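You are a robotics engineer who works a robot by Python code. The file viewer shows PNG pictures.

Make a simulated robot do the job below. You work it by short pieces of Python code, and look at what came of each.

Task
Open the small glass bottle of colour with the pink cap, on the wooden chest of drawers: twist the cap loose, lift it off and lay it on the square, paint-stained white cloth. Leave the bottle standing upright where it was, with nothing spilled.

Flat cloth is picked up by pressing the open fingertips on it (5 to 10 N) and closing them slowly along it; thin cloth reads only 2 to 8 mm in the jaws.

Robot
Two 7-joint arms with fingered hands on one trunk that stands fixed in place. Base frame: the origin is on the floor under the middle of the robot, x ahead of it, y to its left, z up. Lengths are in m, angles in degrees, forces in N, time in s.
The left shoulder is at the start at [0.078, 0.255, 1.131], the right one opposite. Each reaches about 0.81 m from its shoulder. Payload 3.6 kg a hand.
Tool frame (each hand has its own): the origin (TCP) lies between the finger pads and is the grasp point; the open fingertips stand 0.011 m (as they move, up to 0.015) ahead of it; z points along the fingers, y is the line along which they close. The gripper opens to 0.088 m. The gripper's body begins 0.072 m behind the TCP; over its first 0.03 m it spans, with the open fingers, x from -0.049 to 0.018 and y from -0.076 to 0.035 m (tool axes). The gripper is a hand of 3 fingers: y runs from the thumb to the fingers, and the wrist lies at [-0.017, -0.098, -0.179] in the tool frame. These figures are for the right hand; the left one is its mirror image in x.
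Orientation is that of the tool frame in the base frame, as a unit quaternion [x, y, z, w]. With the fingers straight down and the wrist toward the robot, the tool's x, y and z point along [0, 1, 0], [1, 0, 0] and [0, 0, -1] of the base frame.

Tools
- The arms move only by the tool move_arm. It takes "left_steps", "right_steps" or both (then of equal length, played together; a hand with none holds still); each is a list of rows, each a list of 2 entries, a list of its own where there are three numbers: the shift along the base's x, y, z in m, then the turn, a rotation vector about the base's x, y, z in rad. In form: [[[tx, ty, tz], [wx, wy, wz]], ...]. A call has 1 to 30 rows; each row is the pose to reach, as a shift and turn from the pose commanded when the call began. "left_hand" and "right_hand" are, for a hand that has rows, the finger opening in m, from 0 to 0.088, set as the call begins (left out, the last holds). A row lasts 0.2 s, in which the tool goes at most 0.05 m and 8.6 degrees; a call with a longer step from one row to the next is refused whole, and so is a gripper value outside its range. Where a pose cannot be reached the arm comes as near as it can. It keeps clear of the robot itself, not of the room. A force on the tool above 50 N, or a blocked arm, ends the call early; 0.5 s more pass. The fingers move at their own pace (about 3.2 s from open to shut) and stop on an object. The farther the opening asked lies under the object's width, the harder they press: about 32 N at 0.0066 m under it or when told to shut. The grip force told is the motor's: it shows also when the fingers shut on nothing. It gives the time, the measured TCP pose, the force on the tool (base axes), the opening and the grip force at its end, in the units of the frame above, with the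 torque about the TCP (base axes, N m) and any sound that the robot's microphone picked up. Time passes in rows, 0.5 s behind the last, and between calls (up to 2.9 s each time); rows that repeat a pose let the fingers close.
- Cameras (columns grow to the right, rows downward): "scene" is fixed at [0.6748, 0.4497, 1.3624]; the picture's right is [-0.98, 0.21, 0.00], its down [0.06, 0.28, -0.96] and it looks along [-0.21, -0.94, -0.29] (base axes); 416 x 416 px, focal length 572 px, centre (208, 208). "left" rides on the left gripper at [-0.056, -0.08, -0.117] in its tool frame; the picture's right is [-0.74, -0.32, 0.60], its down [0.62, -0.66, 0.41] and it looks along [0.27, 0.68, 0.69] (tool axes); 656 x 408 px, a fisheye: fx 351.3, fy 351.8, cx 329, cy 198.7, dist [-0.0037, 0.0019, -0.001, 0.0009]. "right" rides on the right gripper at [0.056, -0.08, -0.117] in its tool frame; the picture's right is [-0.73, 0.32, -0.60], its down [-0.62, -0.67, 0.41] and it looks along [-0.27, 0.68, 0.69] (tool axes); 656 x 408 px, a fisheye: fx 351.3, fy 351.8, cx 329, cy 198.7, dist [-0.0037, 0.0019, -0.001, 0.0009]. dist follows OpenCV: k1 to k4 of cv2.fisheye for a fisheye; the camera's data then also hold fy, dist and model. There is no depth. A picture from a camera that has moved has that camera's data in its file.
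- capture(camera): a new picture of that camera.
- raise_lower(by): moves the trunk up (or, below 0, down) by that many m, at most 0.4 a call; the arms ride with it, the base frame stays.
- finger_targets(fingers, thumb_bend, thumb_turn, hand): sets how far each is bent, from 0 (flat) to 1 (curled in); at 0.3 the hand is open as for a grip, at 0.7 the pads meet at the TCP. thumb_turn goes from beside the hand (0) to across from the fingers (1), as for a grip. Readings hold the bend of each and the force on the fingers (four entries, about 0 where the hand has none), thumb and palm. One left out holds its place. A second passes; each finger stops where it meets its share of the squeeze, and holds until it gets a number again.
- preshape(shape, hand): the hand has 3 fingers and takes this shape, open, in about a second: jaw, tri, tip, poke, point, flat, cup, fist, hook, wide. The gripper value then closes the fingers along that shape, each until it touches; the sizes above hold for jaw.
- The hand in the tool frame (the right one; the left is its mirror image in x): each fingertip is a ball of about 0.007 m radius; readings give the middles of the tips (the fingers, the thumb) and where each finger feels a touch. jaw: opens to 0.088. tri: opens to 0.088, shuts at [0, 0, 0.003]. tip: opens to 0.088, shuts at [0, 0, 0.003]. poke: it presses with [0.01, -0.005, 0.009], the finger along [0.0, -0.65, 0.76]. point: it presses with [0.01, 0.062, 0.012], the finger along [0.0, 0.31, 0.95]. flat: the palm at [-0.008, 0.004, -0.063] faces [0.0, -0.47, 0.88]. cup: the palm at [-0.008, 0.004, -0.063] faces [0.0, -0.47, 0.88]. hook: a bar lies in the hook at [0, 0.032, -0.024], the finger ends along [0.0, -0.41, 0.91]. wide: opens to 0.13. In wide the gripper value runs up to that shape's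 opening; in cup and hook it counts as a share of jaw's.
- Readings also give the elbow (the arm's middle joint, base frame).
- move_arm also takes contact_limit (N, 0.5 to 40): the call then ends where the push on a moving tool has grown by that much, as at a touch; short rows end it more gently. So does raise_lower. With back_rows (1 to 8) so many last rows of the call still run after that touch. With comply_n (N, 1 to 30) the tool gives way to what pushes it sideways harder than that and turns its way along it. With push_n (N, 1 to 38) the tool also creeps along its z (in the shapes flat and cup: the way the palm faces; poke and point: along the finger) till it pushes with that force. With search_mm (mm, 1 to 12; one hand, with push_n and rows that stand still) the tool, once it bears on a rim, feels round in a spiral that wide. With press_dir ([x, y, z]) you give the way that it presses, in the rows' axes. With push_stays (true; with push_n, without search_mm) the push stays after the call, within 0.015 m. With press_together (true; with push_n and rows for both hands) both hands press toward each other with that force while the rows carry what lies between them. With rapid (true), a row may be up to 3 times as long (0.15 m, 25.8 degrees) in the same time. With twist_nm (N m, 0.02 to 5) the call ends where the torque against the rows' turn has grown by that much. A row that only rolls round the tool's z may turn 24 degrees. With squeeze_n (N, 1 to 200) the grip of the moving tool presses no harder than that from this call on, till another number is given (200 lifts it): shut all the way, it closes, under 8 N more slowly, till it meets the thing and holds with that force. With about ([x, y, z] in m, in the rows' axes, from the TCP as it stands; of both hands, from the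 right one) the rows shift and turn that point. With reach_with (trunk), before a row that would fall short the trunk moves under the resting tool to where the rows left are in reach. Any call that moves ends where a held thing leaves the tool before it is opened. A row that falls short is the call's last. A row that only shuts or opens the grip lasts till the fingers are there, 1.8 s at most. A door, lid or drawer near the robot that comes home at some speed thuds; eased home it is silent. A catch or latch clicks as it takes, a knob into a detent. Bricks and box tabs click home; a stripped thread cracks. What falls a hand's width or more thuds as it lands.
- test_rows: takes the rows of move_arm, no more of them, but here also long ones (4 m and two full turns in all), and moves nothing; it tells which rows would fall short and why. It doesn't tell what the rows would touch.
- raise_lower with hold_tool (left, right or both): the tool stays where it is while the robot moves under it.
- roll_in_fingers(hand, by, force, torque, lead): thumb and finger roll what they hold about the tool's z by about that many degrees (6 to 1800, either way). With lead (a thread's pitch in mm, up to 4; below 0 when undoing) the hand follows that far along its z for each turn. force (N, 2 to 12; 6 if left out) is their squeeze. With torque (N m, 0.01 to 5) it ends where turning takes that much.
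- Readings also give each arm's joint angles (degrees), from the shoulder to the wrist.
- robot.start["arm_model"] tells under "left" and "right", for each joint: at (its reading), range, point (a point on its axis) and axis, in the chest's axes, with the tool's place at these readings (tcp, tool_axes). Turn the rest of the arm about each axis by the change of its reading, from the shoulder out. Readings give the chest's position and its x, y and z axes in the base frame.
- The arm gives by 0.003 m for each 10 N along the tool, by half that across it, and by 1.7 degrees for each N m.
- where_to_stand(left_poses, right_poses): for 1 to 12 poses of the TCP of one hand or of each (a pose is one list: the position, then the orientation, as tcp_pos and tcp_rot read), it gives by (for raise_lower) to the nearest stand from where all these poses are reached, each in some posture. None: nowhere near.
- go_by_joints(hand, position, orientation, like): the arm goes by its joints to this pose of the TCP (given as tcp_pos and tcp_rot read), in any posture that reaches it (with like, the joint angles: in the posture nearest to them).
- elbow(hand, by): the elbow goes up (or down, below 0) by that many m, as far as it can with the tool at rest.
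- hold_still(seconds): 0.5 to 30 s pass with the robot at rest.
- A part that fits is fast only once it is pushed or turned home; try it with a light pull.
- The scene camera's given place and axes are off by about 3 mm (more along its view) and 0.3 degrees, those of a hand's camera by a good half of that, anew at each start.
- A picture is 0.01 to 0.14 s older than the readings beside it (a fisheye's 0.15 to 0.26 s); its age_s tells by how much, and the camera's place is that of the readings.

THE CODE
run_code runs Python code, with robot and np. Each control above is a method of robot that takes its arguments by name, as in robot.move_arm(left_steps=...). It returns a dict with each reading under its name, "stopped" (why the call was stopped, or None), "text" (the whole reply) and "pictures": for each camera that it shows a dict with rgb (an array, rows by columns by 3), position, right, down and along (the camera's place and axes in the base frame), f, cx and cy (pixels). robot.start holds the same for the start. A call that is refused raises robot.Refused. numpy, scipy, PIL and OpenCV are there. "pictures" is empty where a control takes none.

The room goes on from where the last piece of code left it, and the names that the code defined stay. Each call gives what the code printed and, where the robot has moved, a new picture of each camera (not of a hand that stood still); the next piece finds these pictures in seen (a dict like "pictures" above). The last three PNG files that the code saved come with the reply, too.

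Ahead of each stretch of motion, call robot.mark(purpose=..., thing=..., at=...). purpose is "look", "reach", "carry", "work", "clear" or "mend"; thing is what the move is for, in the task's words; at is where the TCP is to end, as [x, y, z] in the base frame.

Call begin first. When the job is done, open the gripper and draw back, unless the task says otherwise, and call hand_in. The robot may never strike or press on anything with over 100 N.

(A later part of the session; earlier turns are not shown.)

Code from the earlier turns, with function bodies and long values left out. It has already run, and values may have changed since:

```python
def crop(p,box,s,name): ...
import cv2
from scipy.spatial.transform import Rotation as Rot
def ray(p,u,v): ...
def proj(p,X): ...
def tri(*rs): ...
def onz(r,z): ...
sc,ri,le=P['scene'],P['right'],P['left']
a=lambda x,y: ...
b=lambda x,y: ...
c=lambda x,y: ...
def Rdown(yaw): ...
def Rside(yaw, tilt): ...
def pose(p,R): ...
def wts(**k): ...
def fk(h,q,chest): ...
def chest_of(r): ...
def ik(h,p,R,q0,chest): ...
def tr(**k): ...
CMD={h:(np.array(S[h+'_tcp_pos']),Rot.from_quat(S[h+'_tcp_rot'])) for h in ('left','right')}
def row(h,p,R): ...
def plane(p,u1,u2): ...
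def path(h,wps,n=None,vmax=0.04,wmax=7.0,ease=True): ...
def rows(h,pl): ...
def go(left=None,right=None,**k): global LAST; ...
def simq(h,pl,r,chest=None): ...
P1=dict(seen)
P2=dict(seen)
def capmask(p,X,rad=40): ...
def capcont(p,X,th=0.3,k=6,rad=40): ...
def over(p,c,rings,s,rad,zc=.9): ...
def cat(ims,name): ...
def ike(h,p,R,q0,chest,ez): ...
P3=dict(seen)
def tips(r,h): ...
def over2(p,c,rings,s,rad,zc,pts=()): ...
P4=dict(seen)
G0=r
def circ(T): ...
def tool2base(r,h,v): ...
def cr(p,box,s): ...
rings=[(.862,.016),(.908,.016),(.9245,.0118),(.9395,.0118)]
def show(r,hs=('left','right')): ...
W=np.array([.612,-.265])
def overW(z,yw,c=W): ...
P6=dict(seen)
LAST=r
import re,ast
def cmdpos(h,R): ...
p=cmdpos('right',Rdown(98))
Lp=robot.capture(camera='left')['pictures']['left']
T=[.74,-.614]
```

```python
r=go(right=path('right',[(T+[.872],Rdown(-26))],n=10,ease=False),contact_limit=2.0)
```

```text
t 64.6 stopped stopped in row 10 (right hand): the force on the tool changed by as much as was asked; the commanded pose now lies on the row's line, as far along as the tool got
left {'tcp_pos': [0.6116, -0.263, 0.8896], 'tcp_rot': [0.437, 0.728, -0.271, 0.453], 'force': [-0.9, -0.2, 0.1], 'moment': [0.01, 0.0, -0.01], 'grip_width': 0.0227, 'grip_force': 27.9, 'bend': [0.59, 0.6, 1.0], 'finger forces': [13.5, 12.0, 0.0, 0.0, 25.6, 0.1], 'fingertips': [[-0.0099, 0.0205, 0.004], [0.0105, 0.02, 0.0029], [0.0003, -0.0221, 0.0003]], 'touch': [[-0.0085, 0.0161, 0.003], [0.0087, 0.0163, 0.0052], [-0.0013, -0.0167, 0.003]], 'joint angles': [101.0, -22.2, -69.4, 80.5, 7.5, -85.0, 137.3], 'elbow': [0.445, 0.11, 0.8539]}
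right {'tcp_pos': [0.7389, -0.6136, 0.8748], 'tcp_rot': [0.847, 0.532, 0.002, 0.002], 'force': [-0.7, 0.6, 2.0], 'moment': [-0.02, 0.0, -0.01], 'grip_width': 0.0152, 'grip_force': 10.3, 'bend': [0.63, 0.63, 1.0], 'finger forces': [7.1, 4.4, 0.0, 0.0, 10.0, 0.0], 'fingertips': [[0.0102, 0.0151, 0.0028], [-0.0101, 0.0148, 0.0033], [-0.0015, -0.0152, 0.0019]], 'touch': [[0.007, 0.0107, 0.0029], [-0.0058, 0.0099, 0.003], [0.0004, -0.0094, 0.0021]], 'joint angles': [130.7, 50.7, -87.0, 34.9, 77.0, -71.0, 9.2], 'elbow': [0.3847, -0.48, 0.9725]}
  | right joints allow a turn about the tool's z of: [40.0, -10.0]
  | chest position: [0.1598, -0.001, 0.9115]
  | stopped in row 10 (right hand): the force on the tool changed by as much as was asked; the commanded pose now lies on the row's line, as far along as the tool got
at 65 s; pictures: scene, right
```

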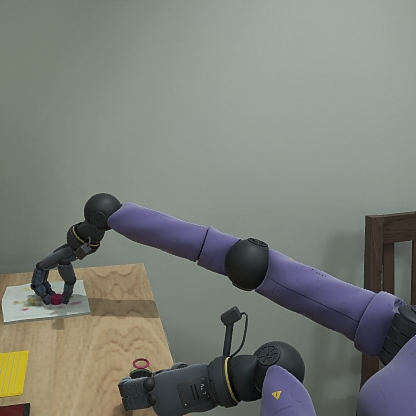

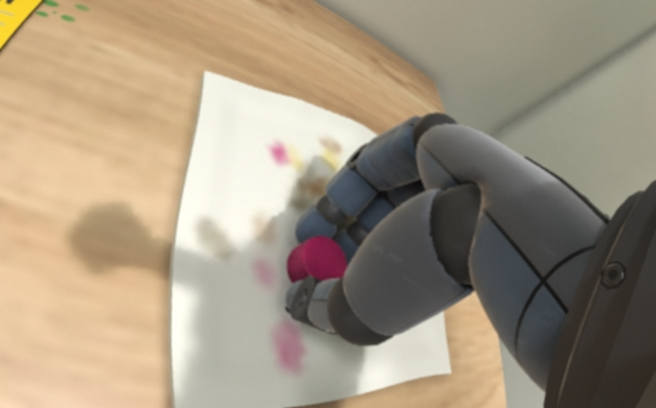

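```python
p=cmdpos('right',Rdown(-26));print(p);CMD['right']=(np.array([.74,-.614,p[2]]),Rdown(-26))
robot.mark(purpose='clear',thing='pink cap on the cloth',at=T+[.90])
r=go(right=[(CMD['right'][0]+[0,0,.0008],Rdown(-26))],right_hand=0.036)
assert r['right_grip_width']>.022
robot.mark(purpose='reach',thing='neck of the open bottle',at=[.612,-.264,.935])
A=path('right',[([.738,-.612,.897],Rdown(-26))],n=3,ease=False)
sv=CMD['right'];CMD['right']=A[-1]
A+=path('right',[([.64,-.35,.963],Rdown(28)),([.612,-.264,.96],Rdown(45))]);CMD['right']=sv
print(len(A),tr(right_steps=rows('right',A)))
r=go(right=A)
P9=dict(seen);P9['left']=robot.capture(camera='left')['pictures']['left']
```

```text
[ 0.7401 -0.6144  0.874 ]
t 65.9 stopped None
left {'tcp_pos': [0.6117, -0.263, 0.8896], 'tcp_rot': [0.437, 0.728, -0.271, 0.453], 'force': [-0.5, 0.5, 0.1], 'moment': [-0.04, 0.04, -0.03], 'grip_width': 0.0227, 'grip_force': 27.5, 'bend': [0.59, 0.6, 1.0], 'finger forces': [13.5, 12.0, 0.0, 0.1, 25.6, 0.0], 'fingertips': [[-0.0099, 0.0205, 0.004], [0.0105, 0.02, 0.0029], [0.0003, -0.0221, 0.0003]], 'touch': [[-0.009, 0.0163, 0.004], [0.0083, 0.0155, 0.0055], [-0.0011, -0.017, 0.003]], 'joint angles': [101.0, -22.2, -69.4, 80.5, 7.5, -85.0, 137.3], 'elbow': [0.445, 0.11, 0.8539]}
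right {'tcp_pos': [0.739, -0.6139, 0.8753], 'tcp_rot': [0.847, 0.532, 0.002, 0.002], 'force': [-0.2, -0.3, 0.8], 'moment': [0.02, -0.02, -0.02], 'grip_width': 0.0366, 'grip_force': 11.5, 'bend': [0.53, 0.54, 1.0], 'finger forces': [0.0, 0.0, 0.1, 0.0, 0.0, 0.0], 'fingertips': [[0.0094, 0.026, 0.0041], [-0.0099, 0.0265, 0.0036], [-0.0006, -0.0257, 0.0028]], 'joint angles': [130.8, 50.6, -87.0, 34.7, 77.0, -71.0, 9.0], 'elbow': [0.3842, -0.4759, 0.9736]}
  | right joints allow a turn about the tool's z of: [40.0, -10.0]
  | chest position: [0.1599, -0.0011, 0.9115]
17 every row is in reach
right fingertips at the last pose, as now bent (base frame): [[0.623, -0.239, 0.957], [0.637, -0.253, 0.957], [0.596, -0.28, 0.958]]
t 67.3 stopped stopped in row 4 (right hand): the held thing left the tool; the commanded pose is now the measured one
left {'tcp_pos': [0.6117, -0.2631, 0.8896], 'tcp_rot': [0.437, 0.728, -0.271, 0.453], 'force': [0.2, -0.6, 0.0], 'moment': [0.01, 0.03, -0.01], 'grip_width': 0.0228, 'grip_force': 27.7, 'bend': [0.59, 0.6, 1.0], 'finger forces': [13.6, 12.2, 0.0, 0.1, 25.6, 0.0], 'fingertips': [[-0.0099, 0.0205, 0.004], [0.0105, 0.02, 0.0029], [0.0003, -0.0221, 0.0003]], 'touch': [[-0.0084, 0.0162, 0.0027], [0.0085, 0.016, 0.0047], [-0.0013, -0.0179, 0.0034]], 'joint angles': [101.0, -22.2, -69.4, 80.5, 7.5, -85.0, 137.3], 'elbow': [0.445, 0.11, 0.8539]}
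right {'tcp_pos': [0.7353, -0.6077, 0.8997], 'tcp_rot': [0.843, 0.539, 0.003, 0.0], 'force': [0.4, 1.0, 0.6], 'moment': [0.0, -0.01, -0.03], 'grip_width': 0.034, 'grip_force': 0.0, 'bend': [0.54, 0.55, 1.0], 'finger forces': [0.1, 0.1, 0.0, 0.0, 0.0, 0.0], 'fingertips': [[0.0101, 0.025, 0.0034], [-0.0103, 0.0251, 0.0032], [0.0006, -0.026, 0.0027]], 'joint angles': [133.4, 49.8, -86.2, 34.3, 76.3, -74.0, 7.9], 'elbow': [0.3819, -0.4735, 0.9822]}
  | right joints allow a turn about the tool's z of: [40.0, -10.0]
  | chest position: [0.16, -0.0011, 0.9115]
  | stopped in row 4 (right hand): the held thing left the tool; the commanded pose is now the measured one
at 67 s; pictures: scene, right
```

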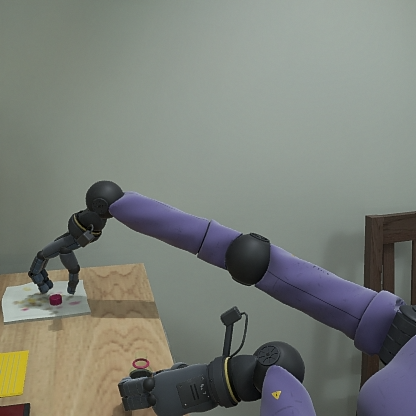

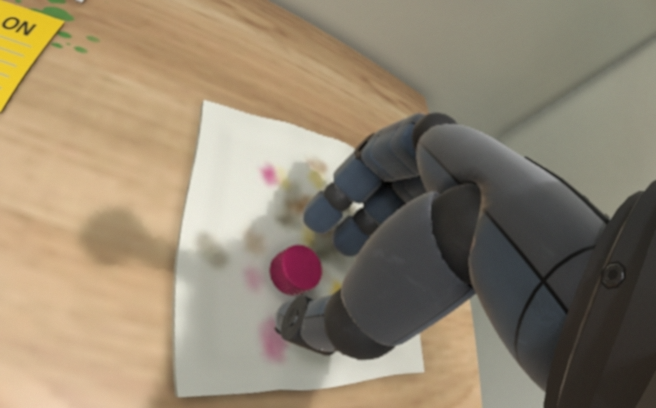

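```python
R_=Rot.from_quat(r['right_tcp_rot']);CMD['right']=(cmdpos('right',R_),R_);print(CMD['right'][0])
A=path('right',[([.64,-.35,.963],Rdown(28)),([.612,-.264,.958],Rdown(45))])
r=go(right=A)
P9=dict(seen);P9['left']=robot.capture(camera='left')['pictures']['left'];P9['right']=robot.capture(camera='right')['pictures']['right']
rg=[(.863,.0175),(.905,.0175),(.922,.0125),(.937,.0095)];Cb=np.array([.612,-.2635])
cat([over2(P9['left'],Cb,rg,4,120,.93,tips(r,'right')),over2(P9['right'],Cb,rg,5,90,.93,tips(r,'right'))],'j.png')
```

```text
[ 0.7356 -0.6078  0.8997]
t 70.5 stopped None
left {'tcp_pos': [0.6116, -0.263, 0.8898], 'tcp_rot': [0.437, 0.728, -0.271, 0.453], 'force': [0.0, 0.1, 1.3], 'moment': [0.0, 0.02, -0.01], 'grip_width': 0.0227, 'grip_force': 28.0, 'bend': [0.59, 0.6, 1.0], 'finger forces': [12.5, 13.2, 0.1, 0.0, 26.0, 0.0], 'fingertips': [[-0.0099, 0.0205, 0.004], [0.0105, 0.02, 0.0029], [0.0003, -0.0221, 0.0003]], 'touch': [[-0.0091, 0.0154, 0.0039], [0.0085, 0.0153, 0.0051], [-0.0006, -0.0167, 0.0034]], 'joint angles': [100.9, -22.2, -69.4, 80.4, 7.5, -84.9, 137.3], 'elbow': [0.4481, 0.1101, 0.8521]}
right {'tcp_pos': [0.61, -0.2622, 0.9571], 'tcp_rot': [0.382, 0.924, 0.001, 0.002], 'force': [0.4, -0.2, -0.2], 'moment': [0.02, 0.02, 0.0], 'grip_width': 0.034, 'grip_force': 0.1, 'bend': [0.54, 0.55, 1.0], 'finger forces': [0.0, 0.2, 0.0, 0.0, 0.1, 0.0], 'fingertips': [[0.0101, 0.025, 0.0034], [-0.0103, 0.0251, 0.0032], [0.0006, -0.026, 0.0027]], 'joint angles': [133.7, 55.1, -73.4, 94.4, 105.6, -84.3, 0.3], 'elbow': [0.3593, -0.4942, 0.9868]}
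  | right joints allow a turn about the tool's z of: [160.0, -70.0]
  | chest position: [0.1594, -0.0008, 0.9122]
at 71 s; pictures: scene, right, j.png
```

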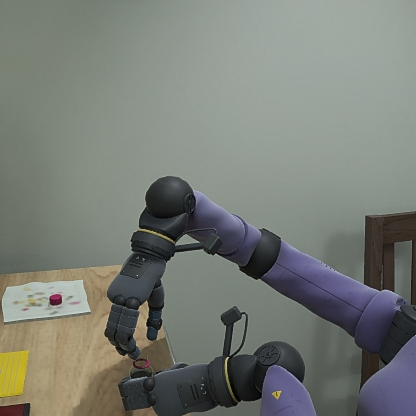

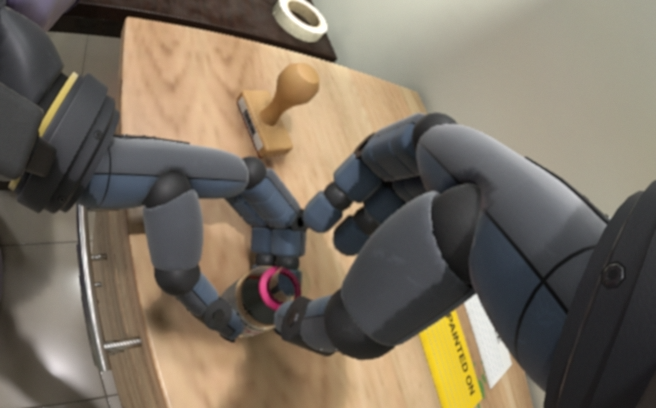

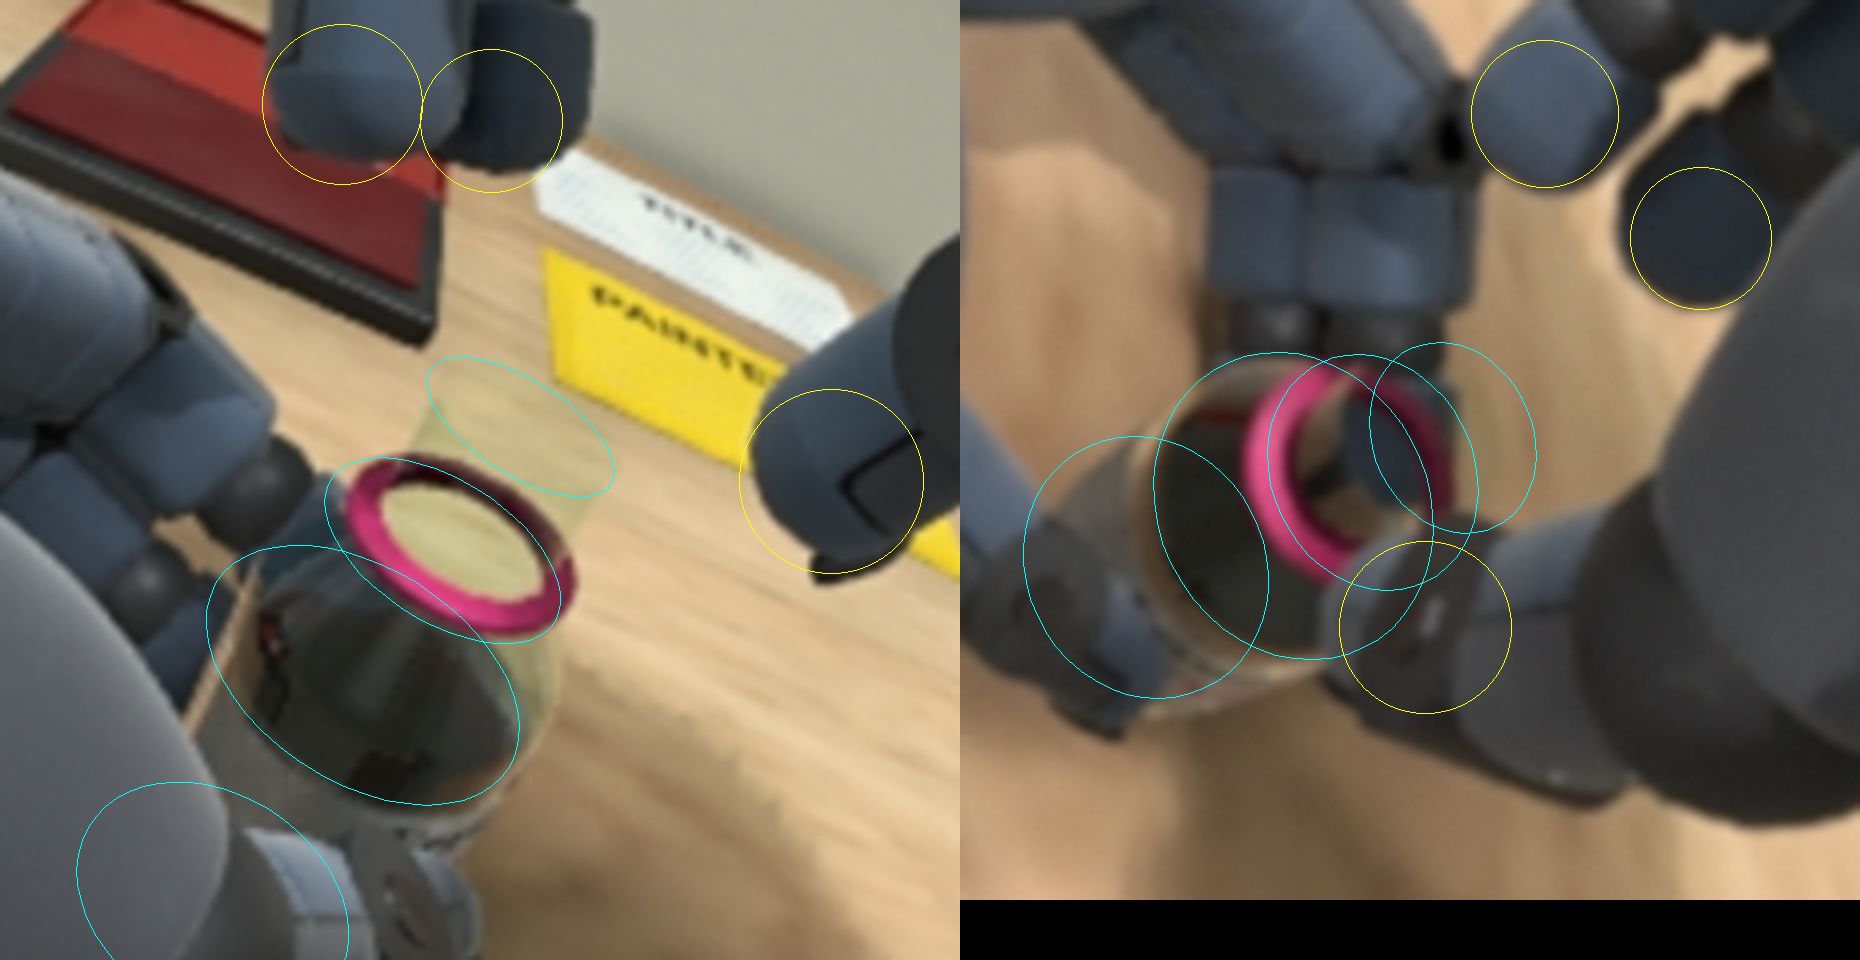

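```python
robot.mark(purpose='reach',thing='neck of the open bottle',at=[.612,-.264,.9355])
r=go(right=path('right',[([.612,-.264,.9355],Rdown(45))],n=4),right_hand=0.03)
r=go(right=[CMD['right']],right_hand=0.0,squeeze_n=15)
P10={k:robot.capture(camera=k)['pictures'][k] for k in ('left','right')}
cat([cr(P10['left'],(280,130,460,350),4),cr(P10['right'],(210,220,370,350),6)],'k.png')
if 'right_touch' in r and len(r['right_touch'])==3: print(circ(r['right_touch']))
```

```text
t 72.3 stopped None
left {'tcp_pos': [0.6116, -0.263, 0.8898], 'tcp_rot': [0.437, 0.728, -0.271, 0.453], 'force': [-0.2, -0.6, 1.0], 'moment': [-0.01, 0.05, 0.0], 'grip_width': 0.0227, 'grip_force': 28.1, 'bend': [0.59, 0.6, 1.0], 'finger forces': [12.5, 13.4, 0.1, 0.1, 26.0, 0.1], 'fingertips': [[-0.0099, 0.0205, 0.004], [0.0105, 0.02, 0.0029], [0.0003, -0.0221, 0.0003]], 'touch': [[-0.0092, 0.016, 0.0032], [0.0088, 0.0164, 0.0057], [0.0001, -0.0173, 0.0033]], 'joint angles': [100.9, -22.2, -69.4, 80.4, 7.5, -84.9, 137.3], 'elbow': [0.4481, 0.1101, 0.8521]}
right {'tcp_pos': [0.6121, -0.2644, 0.9358], 'tcp_rot': [0.383, 0.924, 0.0, 0.001], 'force': [1.0, 0.6, -0.3], 'moment': [0.02, -0.02, 0.0], 'grip_width': 0.0306, 'grip_force': 0.0, 'bend': [0.56, 0.56, 1.0], 'finger forces': [0.0, 0.1, 0.0, 0.1, 0.1, 0.1], 'fingertips': [[0.0097, 0.0223, 0.0031], [-0.0095, 0.0227, 0.0027], [-0.0001, -0.0239, 0.0023]], 'joint angles': [131.0, 56.9, -73.6, 97.4, 104.3, -81.7, 0.6], 'elbow': [0.3563, -0.5006, 0.9718]}
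  | right joints allow a turn about the tool's z of: [170.0, -80.0]
  | chest position: [0.1594, -0.0008, 0.9122]
t 74.0 stopped None
left {'tcp_pos': [0.6118, -0.2628, 0.8896], 'tcp_rot': [0.437, 0.728, -0.271, 0.453], 'force': [-1.2, 0.1, -0.1], 'mean force': [-0.32, -0.06, 0.66], 'moment': [0.01, 0.01, 0.0], 'grip_width': 0.0227, 'grip_force': 28.1, 'bend': [0.58, 0.6, 1.0], 'finger forces': [14.5, 12.7, 0.1, 0.0, 27.0, 0.0], 'fingertips': [[-0.0099, 0.0205, 0.004], [0.0105, 0.02, 0.0029], [0.0003, -0.0221, 0.0003]], 'touch': [[-0.0086, 0.0163, 0.0034], [0.009, 0.0163, 0.0054], [-0.0015, -0.0169, 0.0024]], 'joint angles': [100.9, -22.2, -69.4, 80.4, 7.5, -84.9, 137.3], 'elbow': [0.4481, 0.1101, 0.8521]}
right {'tcp_pos': [0.612, -0.2646, 0.9355], 'tcp_rot': [0.383, 0.924, 0.0, 0.001], 'force': [0.3, -0.2, 0.2], 'mean force': [0.16, 0.0, 0.27], 'moment': [-0.02, 0.03, 0.0], 'grip_width': 0.0095, 'grip_force': 15.3, 'bend': [0.68, 0.64, 1.0], 'finger forces': [8.4, 5.9, 0.0, 0.0, 13.0, 0.1], 'fingertips': [[0.0105, 0.0104, 0.0031], [-0.0097, 0.0101, 0.0029], [-0.0002, -0.0137, 0.0016]], 'touch': [[0.0066, 0.0055, 0.0028], [-0.0058, 0.007, 0.002], [0.0012, -0.0092, 0.0021]], 'joint angles': [131.0, 57.0, -73.6, 97.4, 104.3, -81.7, 0.6], 'elbow': [0.3535, -0.5022, 0.9701]}
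  | right joints allow a turn about the tool's z of: [170.0, -80.0]
  | chest position: [0.1595, -0.0008, 0.9121]
(array([-0.0004, -0.0003]), np.float64(0.009066018556776082))
at 74 s; pictures: scene, right, k.png
```

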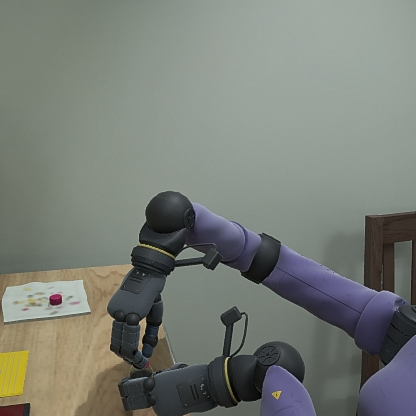

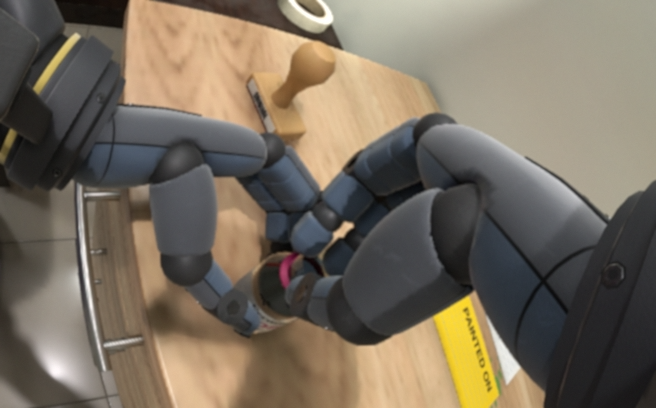

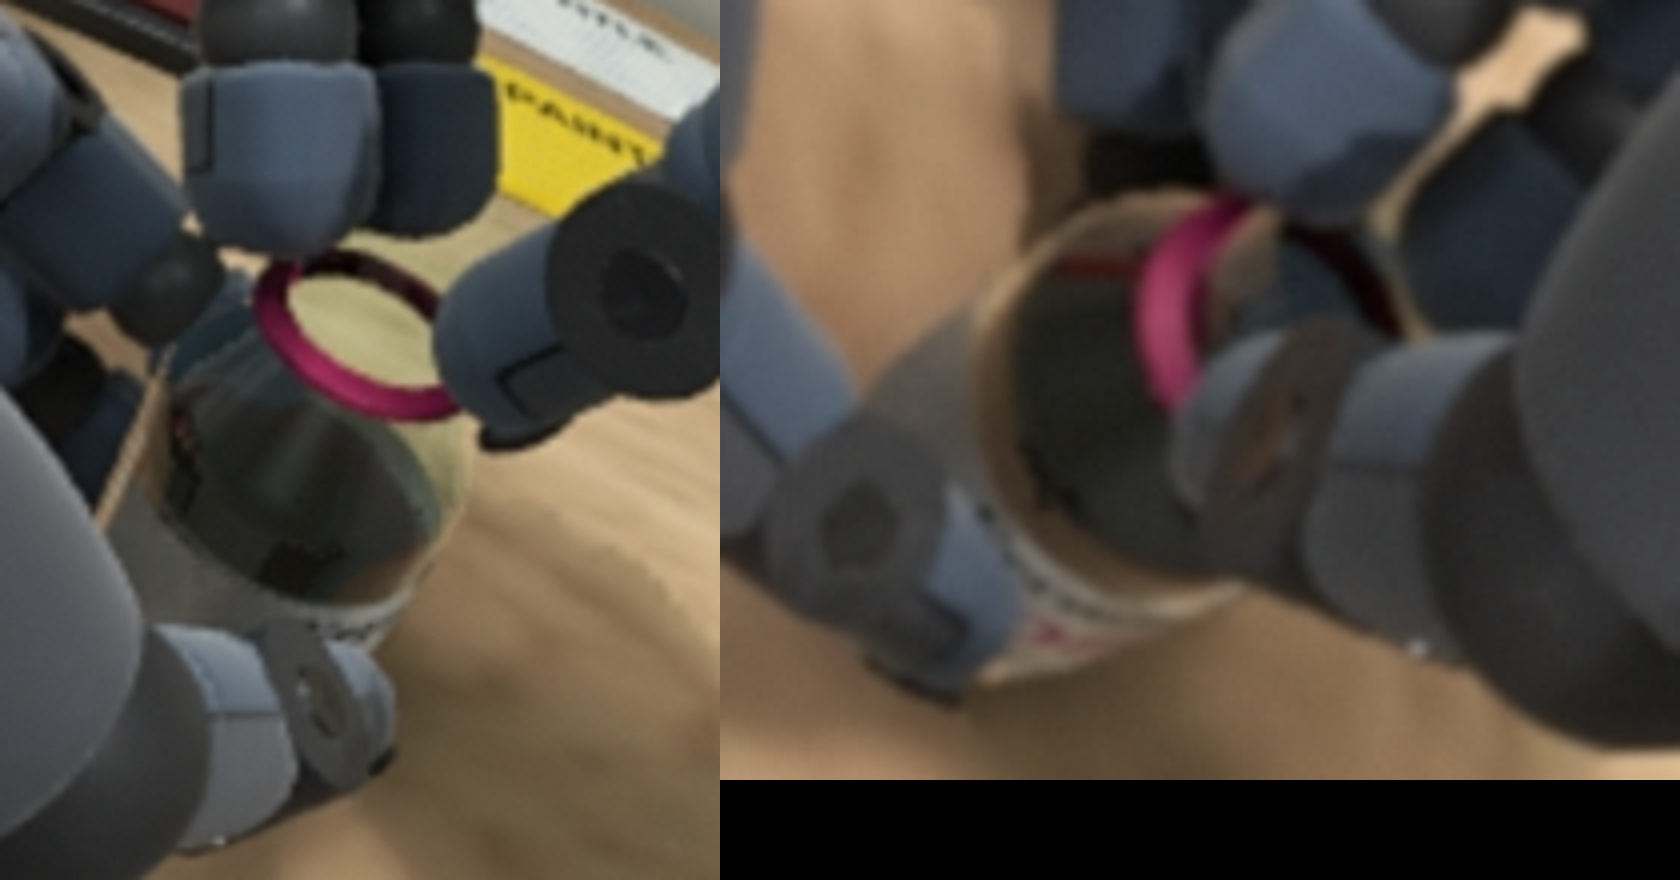

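```python
robot.mark(purpose='clear',thing='body of the open bottle',at=[.565,-.21,.94])
r=go(left=[CMD['left']],left_hand=0.065)
assert r['left_grip_width']>.045 and r['right_grip_force']>10 and r['right_grip_width']>.006
H=[.6443,-.5665]
A=path('right',[([.617,-.281,.949],Rdown(43)),([.6435,-.552,.951],Rdown(-21)),(H+[.941],Rdown(-23))],n=20)
B=[CMD['left']]*4+path('left',[([.565,-.21,.94],Rside(-62,26))],n=10);B+=[B[-1]]*6
t_=tr(right_steps=rows('right',A),left_steps=rows('left',B));print(t_);assert t_.startswith('every')
robot.mark(purpose='carry',thing='open bottle, back to where it stood',at=H+[.9355])
r=go(right=A,left=B)
cat([cr(P10['right'],(210,220,370,350),5),cr(r['pictures']['right'],(210,220,370,350),5)],'l.png')
```

```text
t 75.2 stopped None
left {'tcp_pos': [0.6117, -0.2631, 0.8896], 'tcp_rot': [0.437, 0.728, -0.271, 0.453], 'force': [-0.5, 0.5, 0.2], 'mean force': [0.18, 0.27, 0.15], 'moment': [0.02, -0.02, -0.01], 'grip_width': 0.0639, 'grip_force': 0.1, 'bend': [0.4, 0.42, 0.99], 'finger forces': [0.1, 0.0, 0.0, 0.1, 0.1, 0.1], 'fingertips': [[-0.0103, 0.04, 0.003], [0.0097, 0.0397, 0.0026], [-0.0002, -0.0403, 0.0022]], 'joint angles': [100.9, -22.2, -69.5, 80.4, 7.5, -84.8, 137.3], 'elbow': [0.4481, 0.1101, 0.8521]}
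right {'tcp_pos': [0.6121, -0.2645, 0.9356], 'tcp_rot': [0.383, 0.924, 0.0, 0.001], 'force': [0.3, -0.7, 0.1], 'mean force': [0.21, -0.49, 0.07], 'moment': [-0.02, 0.01, 0.03], 'grip_width': 0.0088, 'grip_force': 15.0, 'bend': [0.68, 0.64, 1.0], 'finger forces': [8.5, 5.9, 0.0, 0.0, 13.1, 0.0], 'fingertips': [[0.0105, 0.0104, 0.0031], [-0.0097, 0.0101, 0.0029], [-0.0002, -0.0137, 0.0016]], 'touch': [[0.0076, 0.0061, 0.0026], [-0.0056, 0.0071, 0.0031], [0.0009, -0.0092, 0.0019]], 'joint angles': [131.0, 56.9, -73.6, 97.4, 104.3, -81.7, 0.6], 'elbow': [0.3535, -0.5022, 0.9701]}
  | left joints allow a turn about the tool's z of: [230.0, -30.0]
  | chest position: [0.1595, -0.0008, 0.9121]
every row is in reach
left fingertips at the last pose, as now bent (base frame): [[0.603, -0.196, 0.949], [0.599, -0.188, 0.931], [0.529, -0.229, 0.94]]
right fingertips at the last pose, as now bent (base frame): [[0.658, -0.561, 0.938], [0.65, -0.579, 0.938], [0.632, -0.561, 0.939]]
t 79.6 stopped None
left {'tcp_pos': [0.5635, -0.2078, 0.9402], 'tcp_rot': [0.437, 0.728, -0.271, 0.453], 'force': [-0.2, 0.2, -0.1], 'moment': [0.0, 0.04, 0.01], 'grip_width': 0.0639, 'grip_force': 0.0, 'bend': [0.4, 0.42, 0.99], 'finger forces': [0.0, 0.1, 0.1, 0.0, 0.0, 0.0], 'fingertips': [[-0.0103, 0.04, 0.003], [0.0097, 0.0397, 0.0026], [-0.0002, -0.0403, 0.0022]], 'joint angles': [118.4, -11.2, -75.1, 99.2, 27.0, -94.4, 151.3], 'elbow': [0.4694, 0.1667, 0.9399]}
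right {'tcp_pos': [0.6447, -0.5656, 0.9408], 'tcp_rot': [0.833, 0.553, 0.001, 0.002], 'force': [-0.4, 0.3, -1.1], 'moment': [0.0, 0.03, -0.01], 'grip_width': 0.0087, 'grip_force': 14.8, 'bend': [0.68, 0.64, 1.0], 'finger forces': [8.9, 5.6, 0.0, 0.0, 13.3, 0.0], 'fingertips': [[0.0105, 0.0104, 0.0031], [-0.0097, 0.0101, 0.0029], [-0.0002, -0.0137, 0.0016]], 'touch': [[0.0065, 0.0071, 0.0023], [-0.006, 0.0074, 0.0034], [0.0013, -0.0096, 0.0012]], 'joint angles': [137.0, 68.8, -80.0, 73.8, 72.5, -88.9, 23.6], 'elbow': [0.298, -0.5328, 0.9679]}
  | left joints allow a turn about the tool's z of: [360.0, -50.0]
  | right joints allow a turn about the tool's z of: [100.0, -60.0]
  | chest position: [0.1577, -0.0028, 0.913]
Traceback (most recent call last):
  File "code31", line 11, in <module>
    cat([cr(P10['right'],(210,220,370,350),5),cr(r['pictures']['right'],(210,220,370,350),5)],'l.png')
                                                 ~~~~~~~~~~~~~^^^^^^^^^
KeyError: 'right'
at 80 s; pictures: scene, right, left
```

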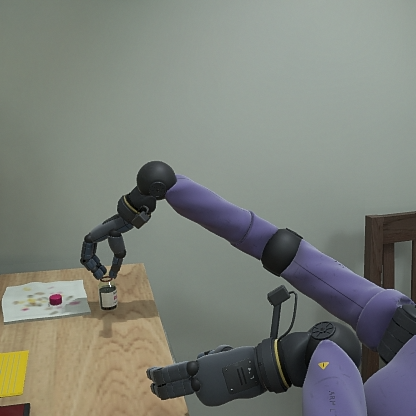

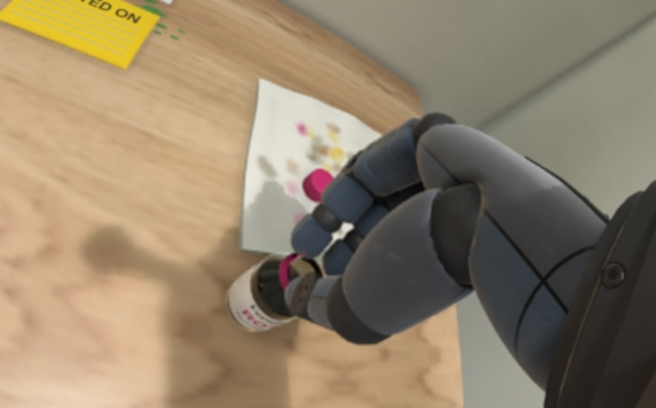

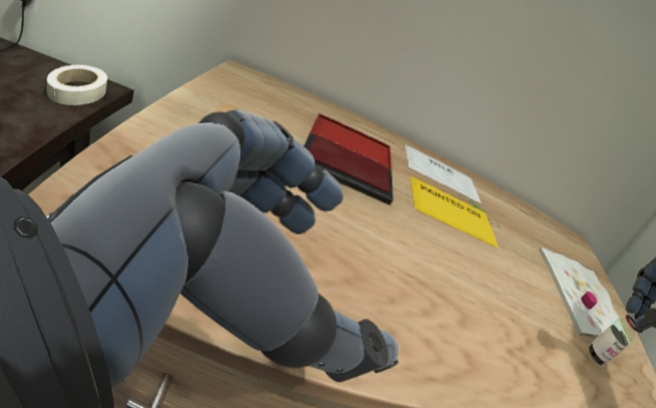

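```python
P11=dict(seen)
cat([over(P3['scene'],[.649,-.5675],rings,12,28),over(P11['scene'],[.649,-.5675],rings,12,28),cr(P11['right'],(210,220,370,350),4)],'l.png')
```

```text
at 80 s; pictures: l.png
```

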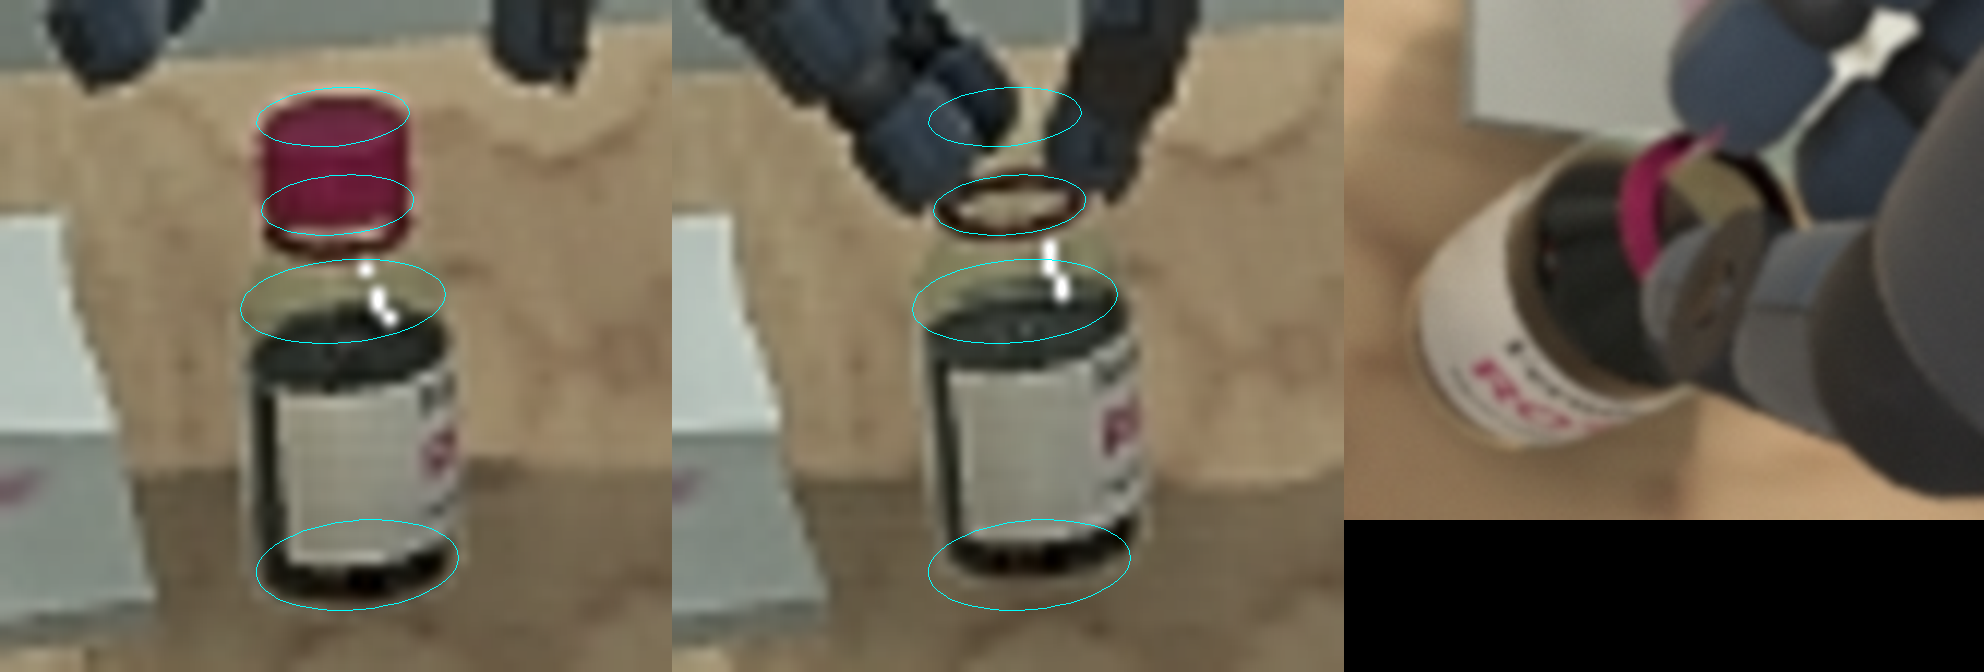

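```python
r=go(right=path('right',[([.645,-.5665,.9352],Rdown(-23))],n=5,ease=False),contact_limit=3.0)
```

```text
t 81.0 stopped None
left {'tcp_pos': [0.5634, -0.2077, 0.9404], 'tcp_rot': [0.437, 0.728, -0.271, 0.453], 'force': [-0.2, -0.3, 0.7], 'moment': [0.01, 0.01, 0.02], 'grip_width': 0.0639, 'grip_force': 0.2, 'bend': [0.4, 0.42, 0.99], 'finger forces': [0.0, 0.0, 0.0, 0.0, 0.0, 0.1], 'fingertips': [[-0.0103, 0.04, 0.003], [0.0097, 0.0397, 0.0026], [-0.0002, -0.0403, 0.0022]], 'joint angles': [118.4, -11.2, -75.1, 99.2, 27.0, -94.4, 151.3], 'elbow': [0.4694, 0.1667, 0.9399]}
right {'tcp_pos': [0.6446, -0.5654, 0.9357], 'tcp_rot': [0.833, 0.553, 0.002, 0.003], 'force': [-0.3, -0.4, -0.1], 'moment': [0.02, 0.01, 0.0], 'grip_width': 0.0087, 'grip_force': 14.8, 'bend': [0.68, 0.64, 1.0], 'finger forces': [9.0, 5.8, 0.1, 0.0, 13.4, 0.1], 'fingertips': [[0.0105, 0.0104, 0.0031], [-0.0097, 0.0101, 0.0029], [-0.0002, -0.0137, 0.0016]], 'touch': [[0.0065, 0.0064, 0.0024], [-0.0052, 0.0077, 0.0035], [0.0009, -0.0096, 0.0019]], 'joint angles': [136.3, 69.4, -80.0, 74.6, 72.5, -88.3, 23.9], 'elbow': [0.2984, -0.536, 0.9637]}
  | right joints allow a turn about the tool's z of: [100.0, -60.0]
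  | chest position: [0.1575, -0.0027, 0.9131]
at 81 s; pictures: scene, right
```

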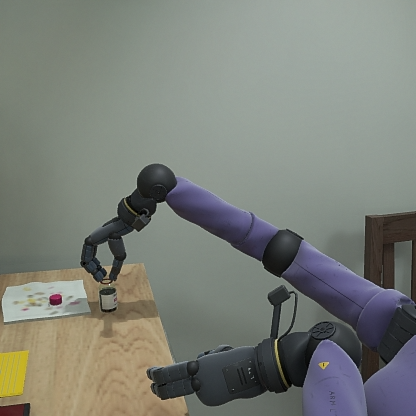

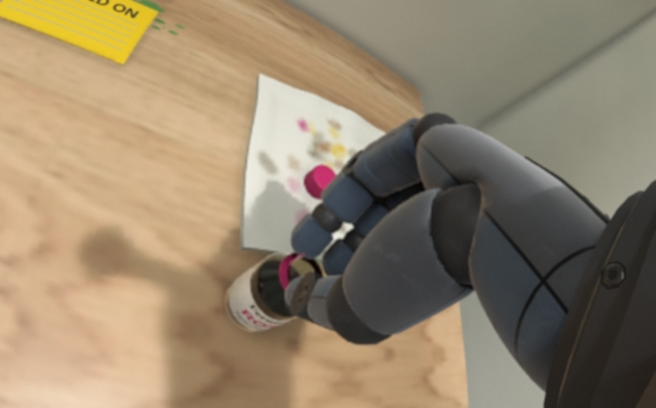

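```python
P12=dict(seen)
cat([over(P3['scene'],[.649,-.5675],rings,12,28),over(P12['scene'],[.649,-.5675],rings,12,28)],'m.png')
g=lambda p:cv2.resize(cv2.cvtColor(p['rgb'][280:318,94:122],cv2.COLOR_RGB2GRAY),None,fx=10,fy=10,interpolation=cv2.INTER_CUBIC)
m=cv2.matchTemplate(g(P12['scene']),g(P3['scene'])[70:330,50:230],cv2.TM_CCOEFF_NORMED);l=cv2.minMaxLoc(m)[3];print('shift mm',(np.array(l)-[50,70])/10*1.9)
```

```text
shift mm [1.33 0.38]
at 81 s; pictures: m.png
```

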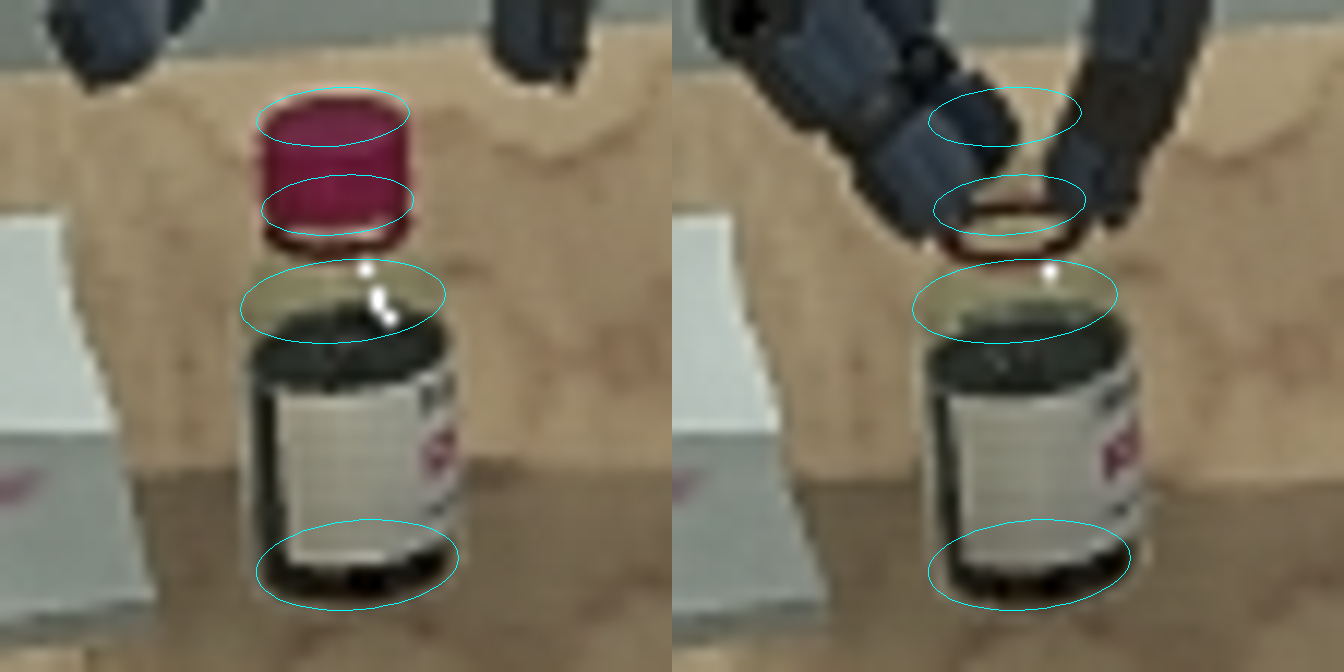

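```python
robot.mark(purpose='clear',thing='open bottle',at=[.585,-.535,1.035])
r=go(right=[CMD['right']],right_hand=0.05)
assert r['right_grip_width']>.035
A=path('right',[([.645,-.5665,.968],Rdown(-23)),([.585,-.535,1.035],Rdown(-23))],n=9)
t_=tr(right_steps=rows('right',A));print(t_);assert t_.startswith('every')
r=go(right=A,right_hand=0.07)
```

```text
t 82.4 stopped None
left {'tcp_pos': [0.5635, -0.2077, 0.9403], 'tcp_rot': [0.437, 0.728, -0.271, 0.453], 'force': [-1.0, -1.1, -0.1], 'mean force': [0.11, 0.14, -0.12], 'moment': [-0.02, 0.0, -0.01], 'grip_width': 0.0639, 'grip_force': 0.1, 'bend': [0.4, 0.42, 0.99], 'finger forces': [0.1, 0.0, 0.0, 0.0, 0.0, 0.0], 'fingertips': [[-0.0103, 0.04, 0.003], [0.0097, 0.0397, 0.0026], [-0.0002, -0.0403, 0.0022]], 'joint angles': [118.4, -11.2, -75.1, 99.2, 27.0, -94.4, 151.3], 'elbow': [0.4694, 0.1667, 0.9399]}
right {'tcp_pos': [0.6446, -0.5656, 0.9352], 'tcp_rot': [0.833, 0.553, 0.0, 0.002], 'force': [-0.1, -0.2, 0.7], 'mean force': [0.0, 0.01, 0.72], 'moment': [0.01, -0.01, 0.02], 'grip_width': 0.0501, 'grip_force': 0.1, 'bend': [0.47, 0.47, 1.0], 'finger forces': [0.0, 0.0, 0.1, 0.0, 0.0, 0.0], 'fingertips': [[0.0098, 0.0322, 0.0037], [-0.0091, 0.0317, 0.0043], [-0.0004, -0.0344, 0.0036]], 'joint angles': [136.3, 69.4, -80.0, 74.6, 72.5, -88.3, 23.9], 'elbow': [0.2984, -0.536, 0.9637]}
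  | right joints allow a turn about the tool's z of: [100.0, -60.0]
  | chest position: [0.1576, -0.0027, 0.913]
every row is in reach
right fingertips at the last pose, as now bent (base frame): [[0.619, -0.538, 1.031], [0.611, -0.556, 1.031], [0.554, -0.521, 1.032]]
t 84.6 stopped None
left {'tcp_pos': [0.5635, -0.2078, 0.9402], 'tcp_rot': [0.437, 0.728, -0.271, 0.453], 'force': [0.9, -1.1, 0.2], 'moment': [0.0, 0.01, 0.0], 'grip_width': 0.0639, 'grip_force': 0.0, 'bend': [0.4, 0.42, 0.99], 'finger forces': [0.1, 0.0, 0.1, 0.0, 0.1, 0.1], 'fingertips': [[-0.0103, 0.04, 0.003], [0.0097, 0.0397, 0.0026], [-0.0002, -0.0403, 0.0022]], 'joint angles': [118.9, -11.3, -74.9, 99.2, 27.3, -94.6, 151.3], 'elbow': [0.4751, 0.1667, 0.9391]}
right {'tcp_pos': [0.5859, -0.5347, 1.0347], 'tcp_rot': [0.834, 0.552, 0.0, 0.001], 'force': [0.0, -0.1, 0.4], 'moment': [0.03, 0.02, 0.01], 'grip_width': 0.0706, 'grip_force': 0.0, 'bend': [0.38, 0.38, 0.98], 'finger forces': [0.0, 0.1, 0.1, 0.1, 0.0, 0.1], 'fingertips': [[0.0106, 0.0417, 0.004], [-0.0101, 0.0421, 0.0036], [0.0, -0.0431, 0.0028]], 'joint angles': [151.1, 66.3, -78.3, 76.3, 73.5, -105.4, 24.9], 'elbow': [0.2893, -0.5292, 1.0013]}
  | right joints allow a turn about the tool's z of: [50.0, -70.0]
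  | chest position: [0.1609, -0.0018, 0.9108]
at 85 s; pictures: scene, right
```

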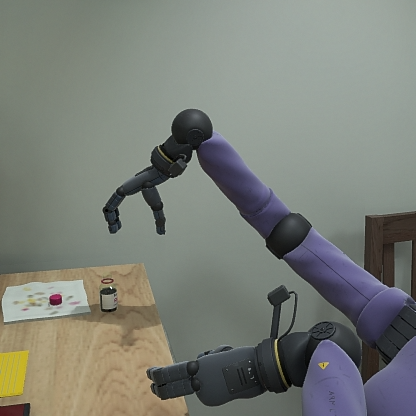

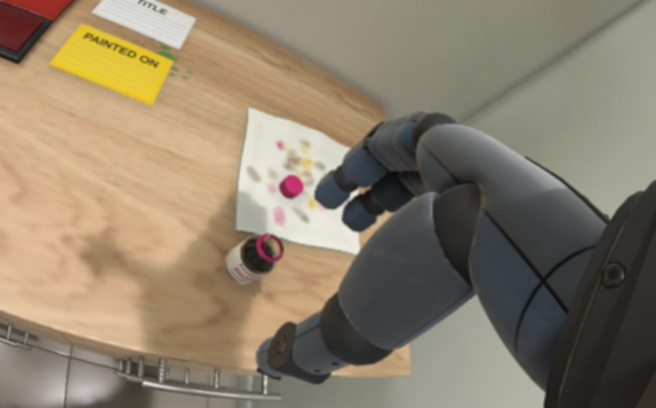

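```python
cat([cr(sc,(0,250,140,335),7),cr(seen['scene'],(0,250,140,335),7)],'n.png')
m=cv2.matchTemplate(g(seen['scene']),g(sc)[70:330,50:230],cv2.TM_CCOEFF_NORMED);l=cv2.minMaxLoc(m)[3];print('shift mm',(np.array(l)-[50,70])/10*1.9)
print('stamp knob expected',proj(P10['right'],[.6664,-.1204,.9284]),'seen near (314,63)')
```

```text
shift mm [1.9  0.19]
stamp knob expected [317.2283  57.5361] seen near (314,63)
at 85 s; pictures: n.png
```

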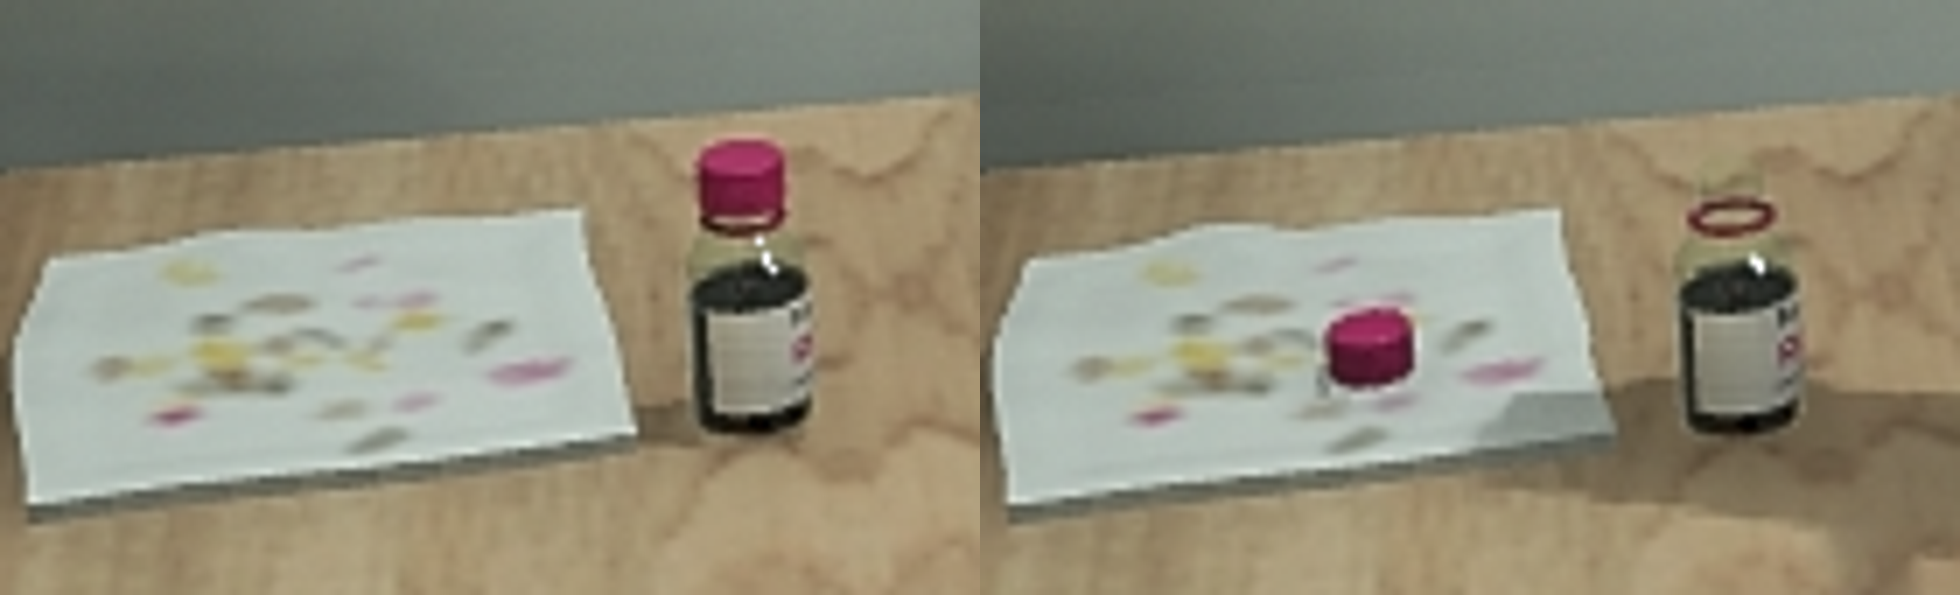

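Request:
hand_in()

```text
Handed in.
```

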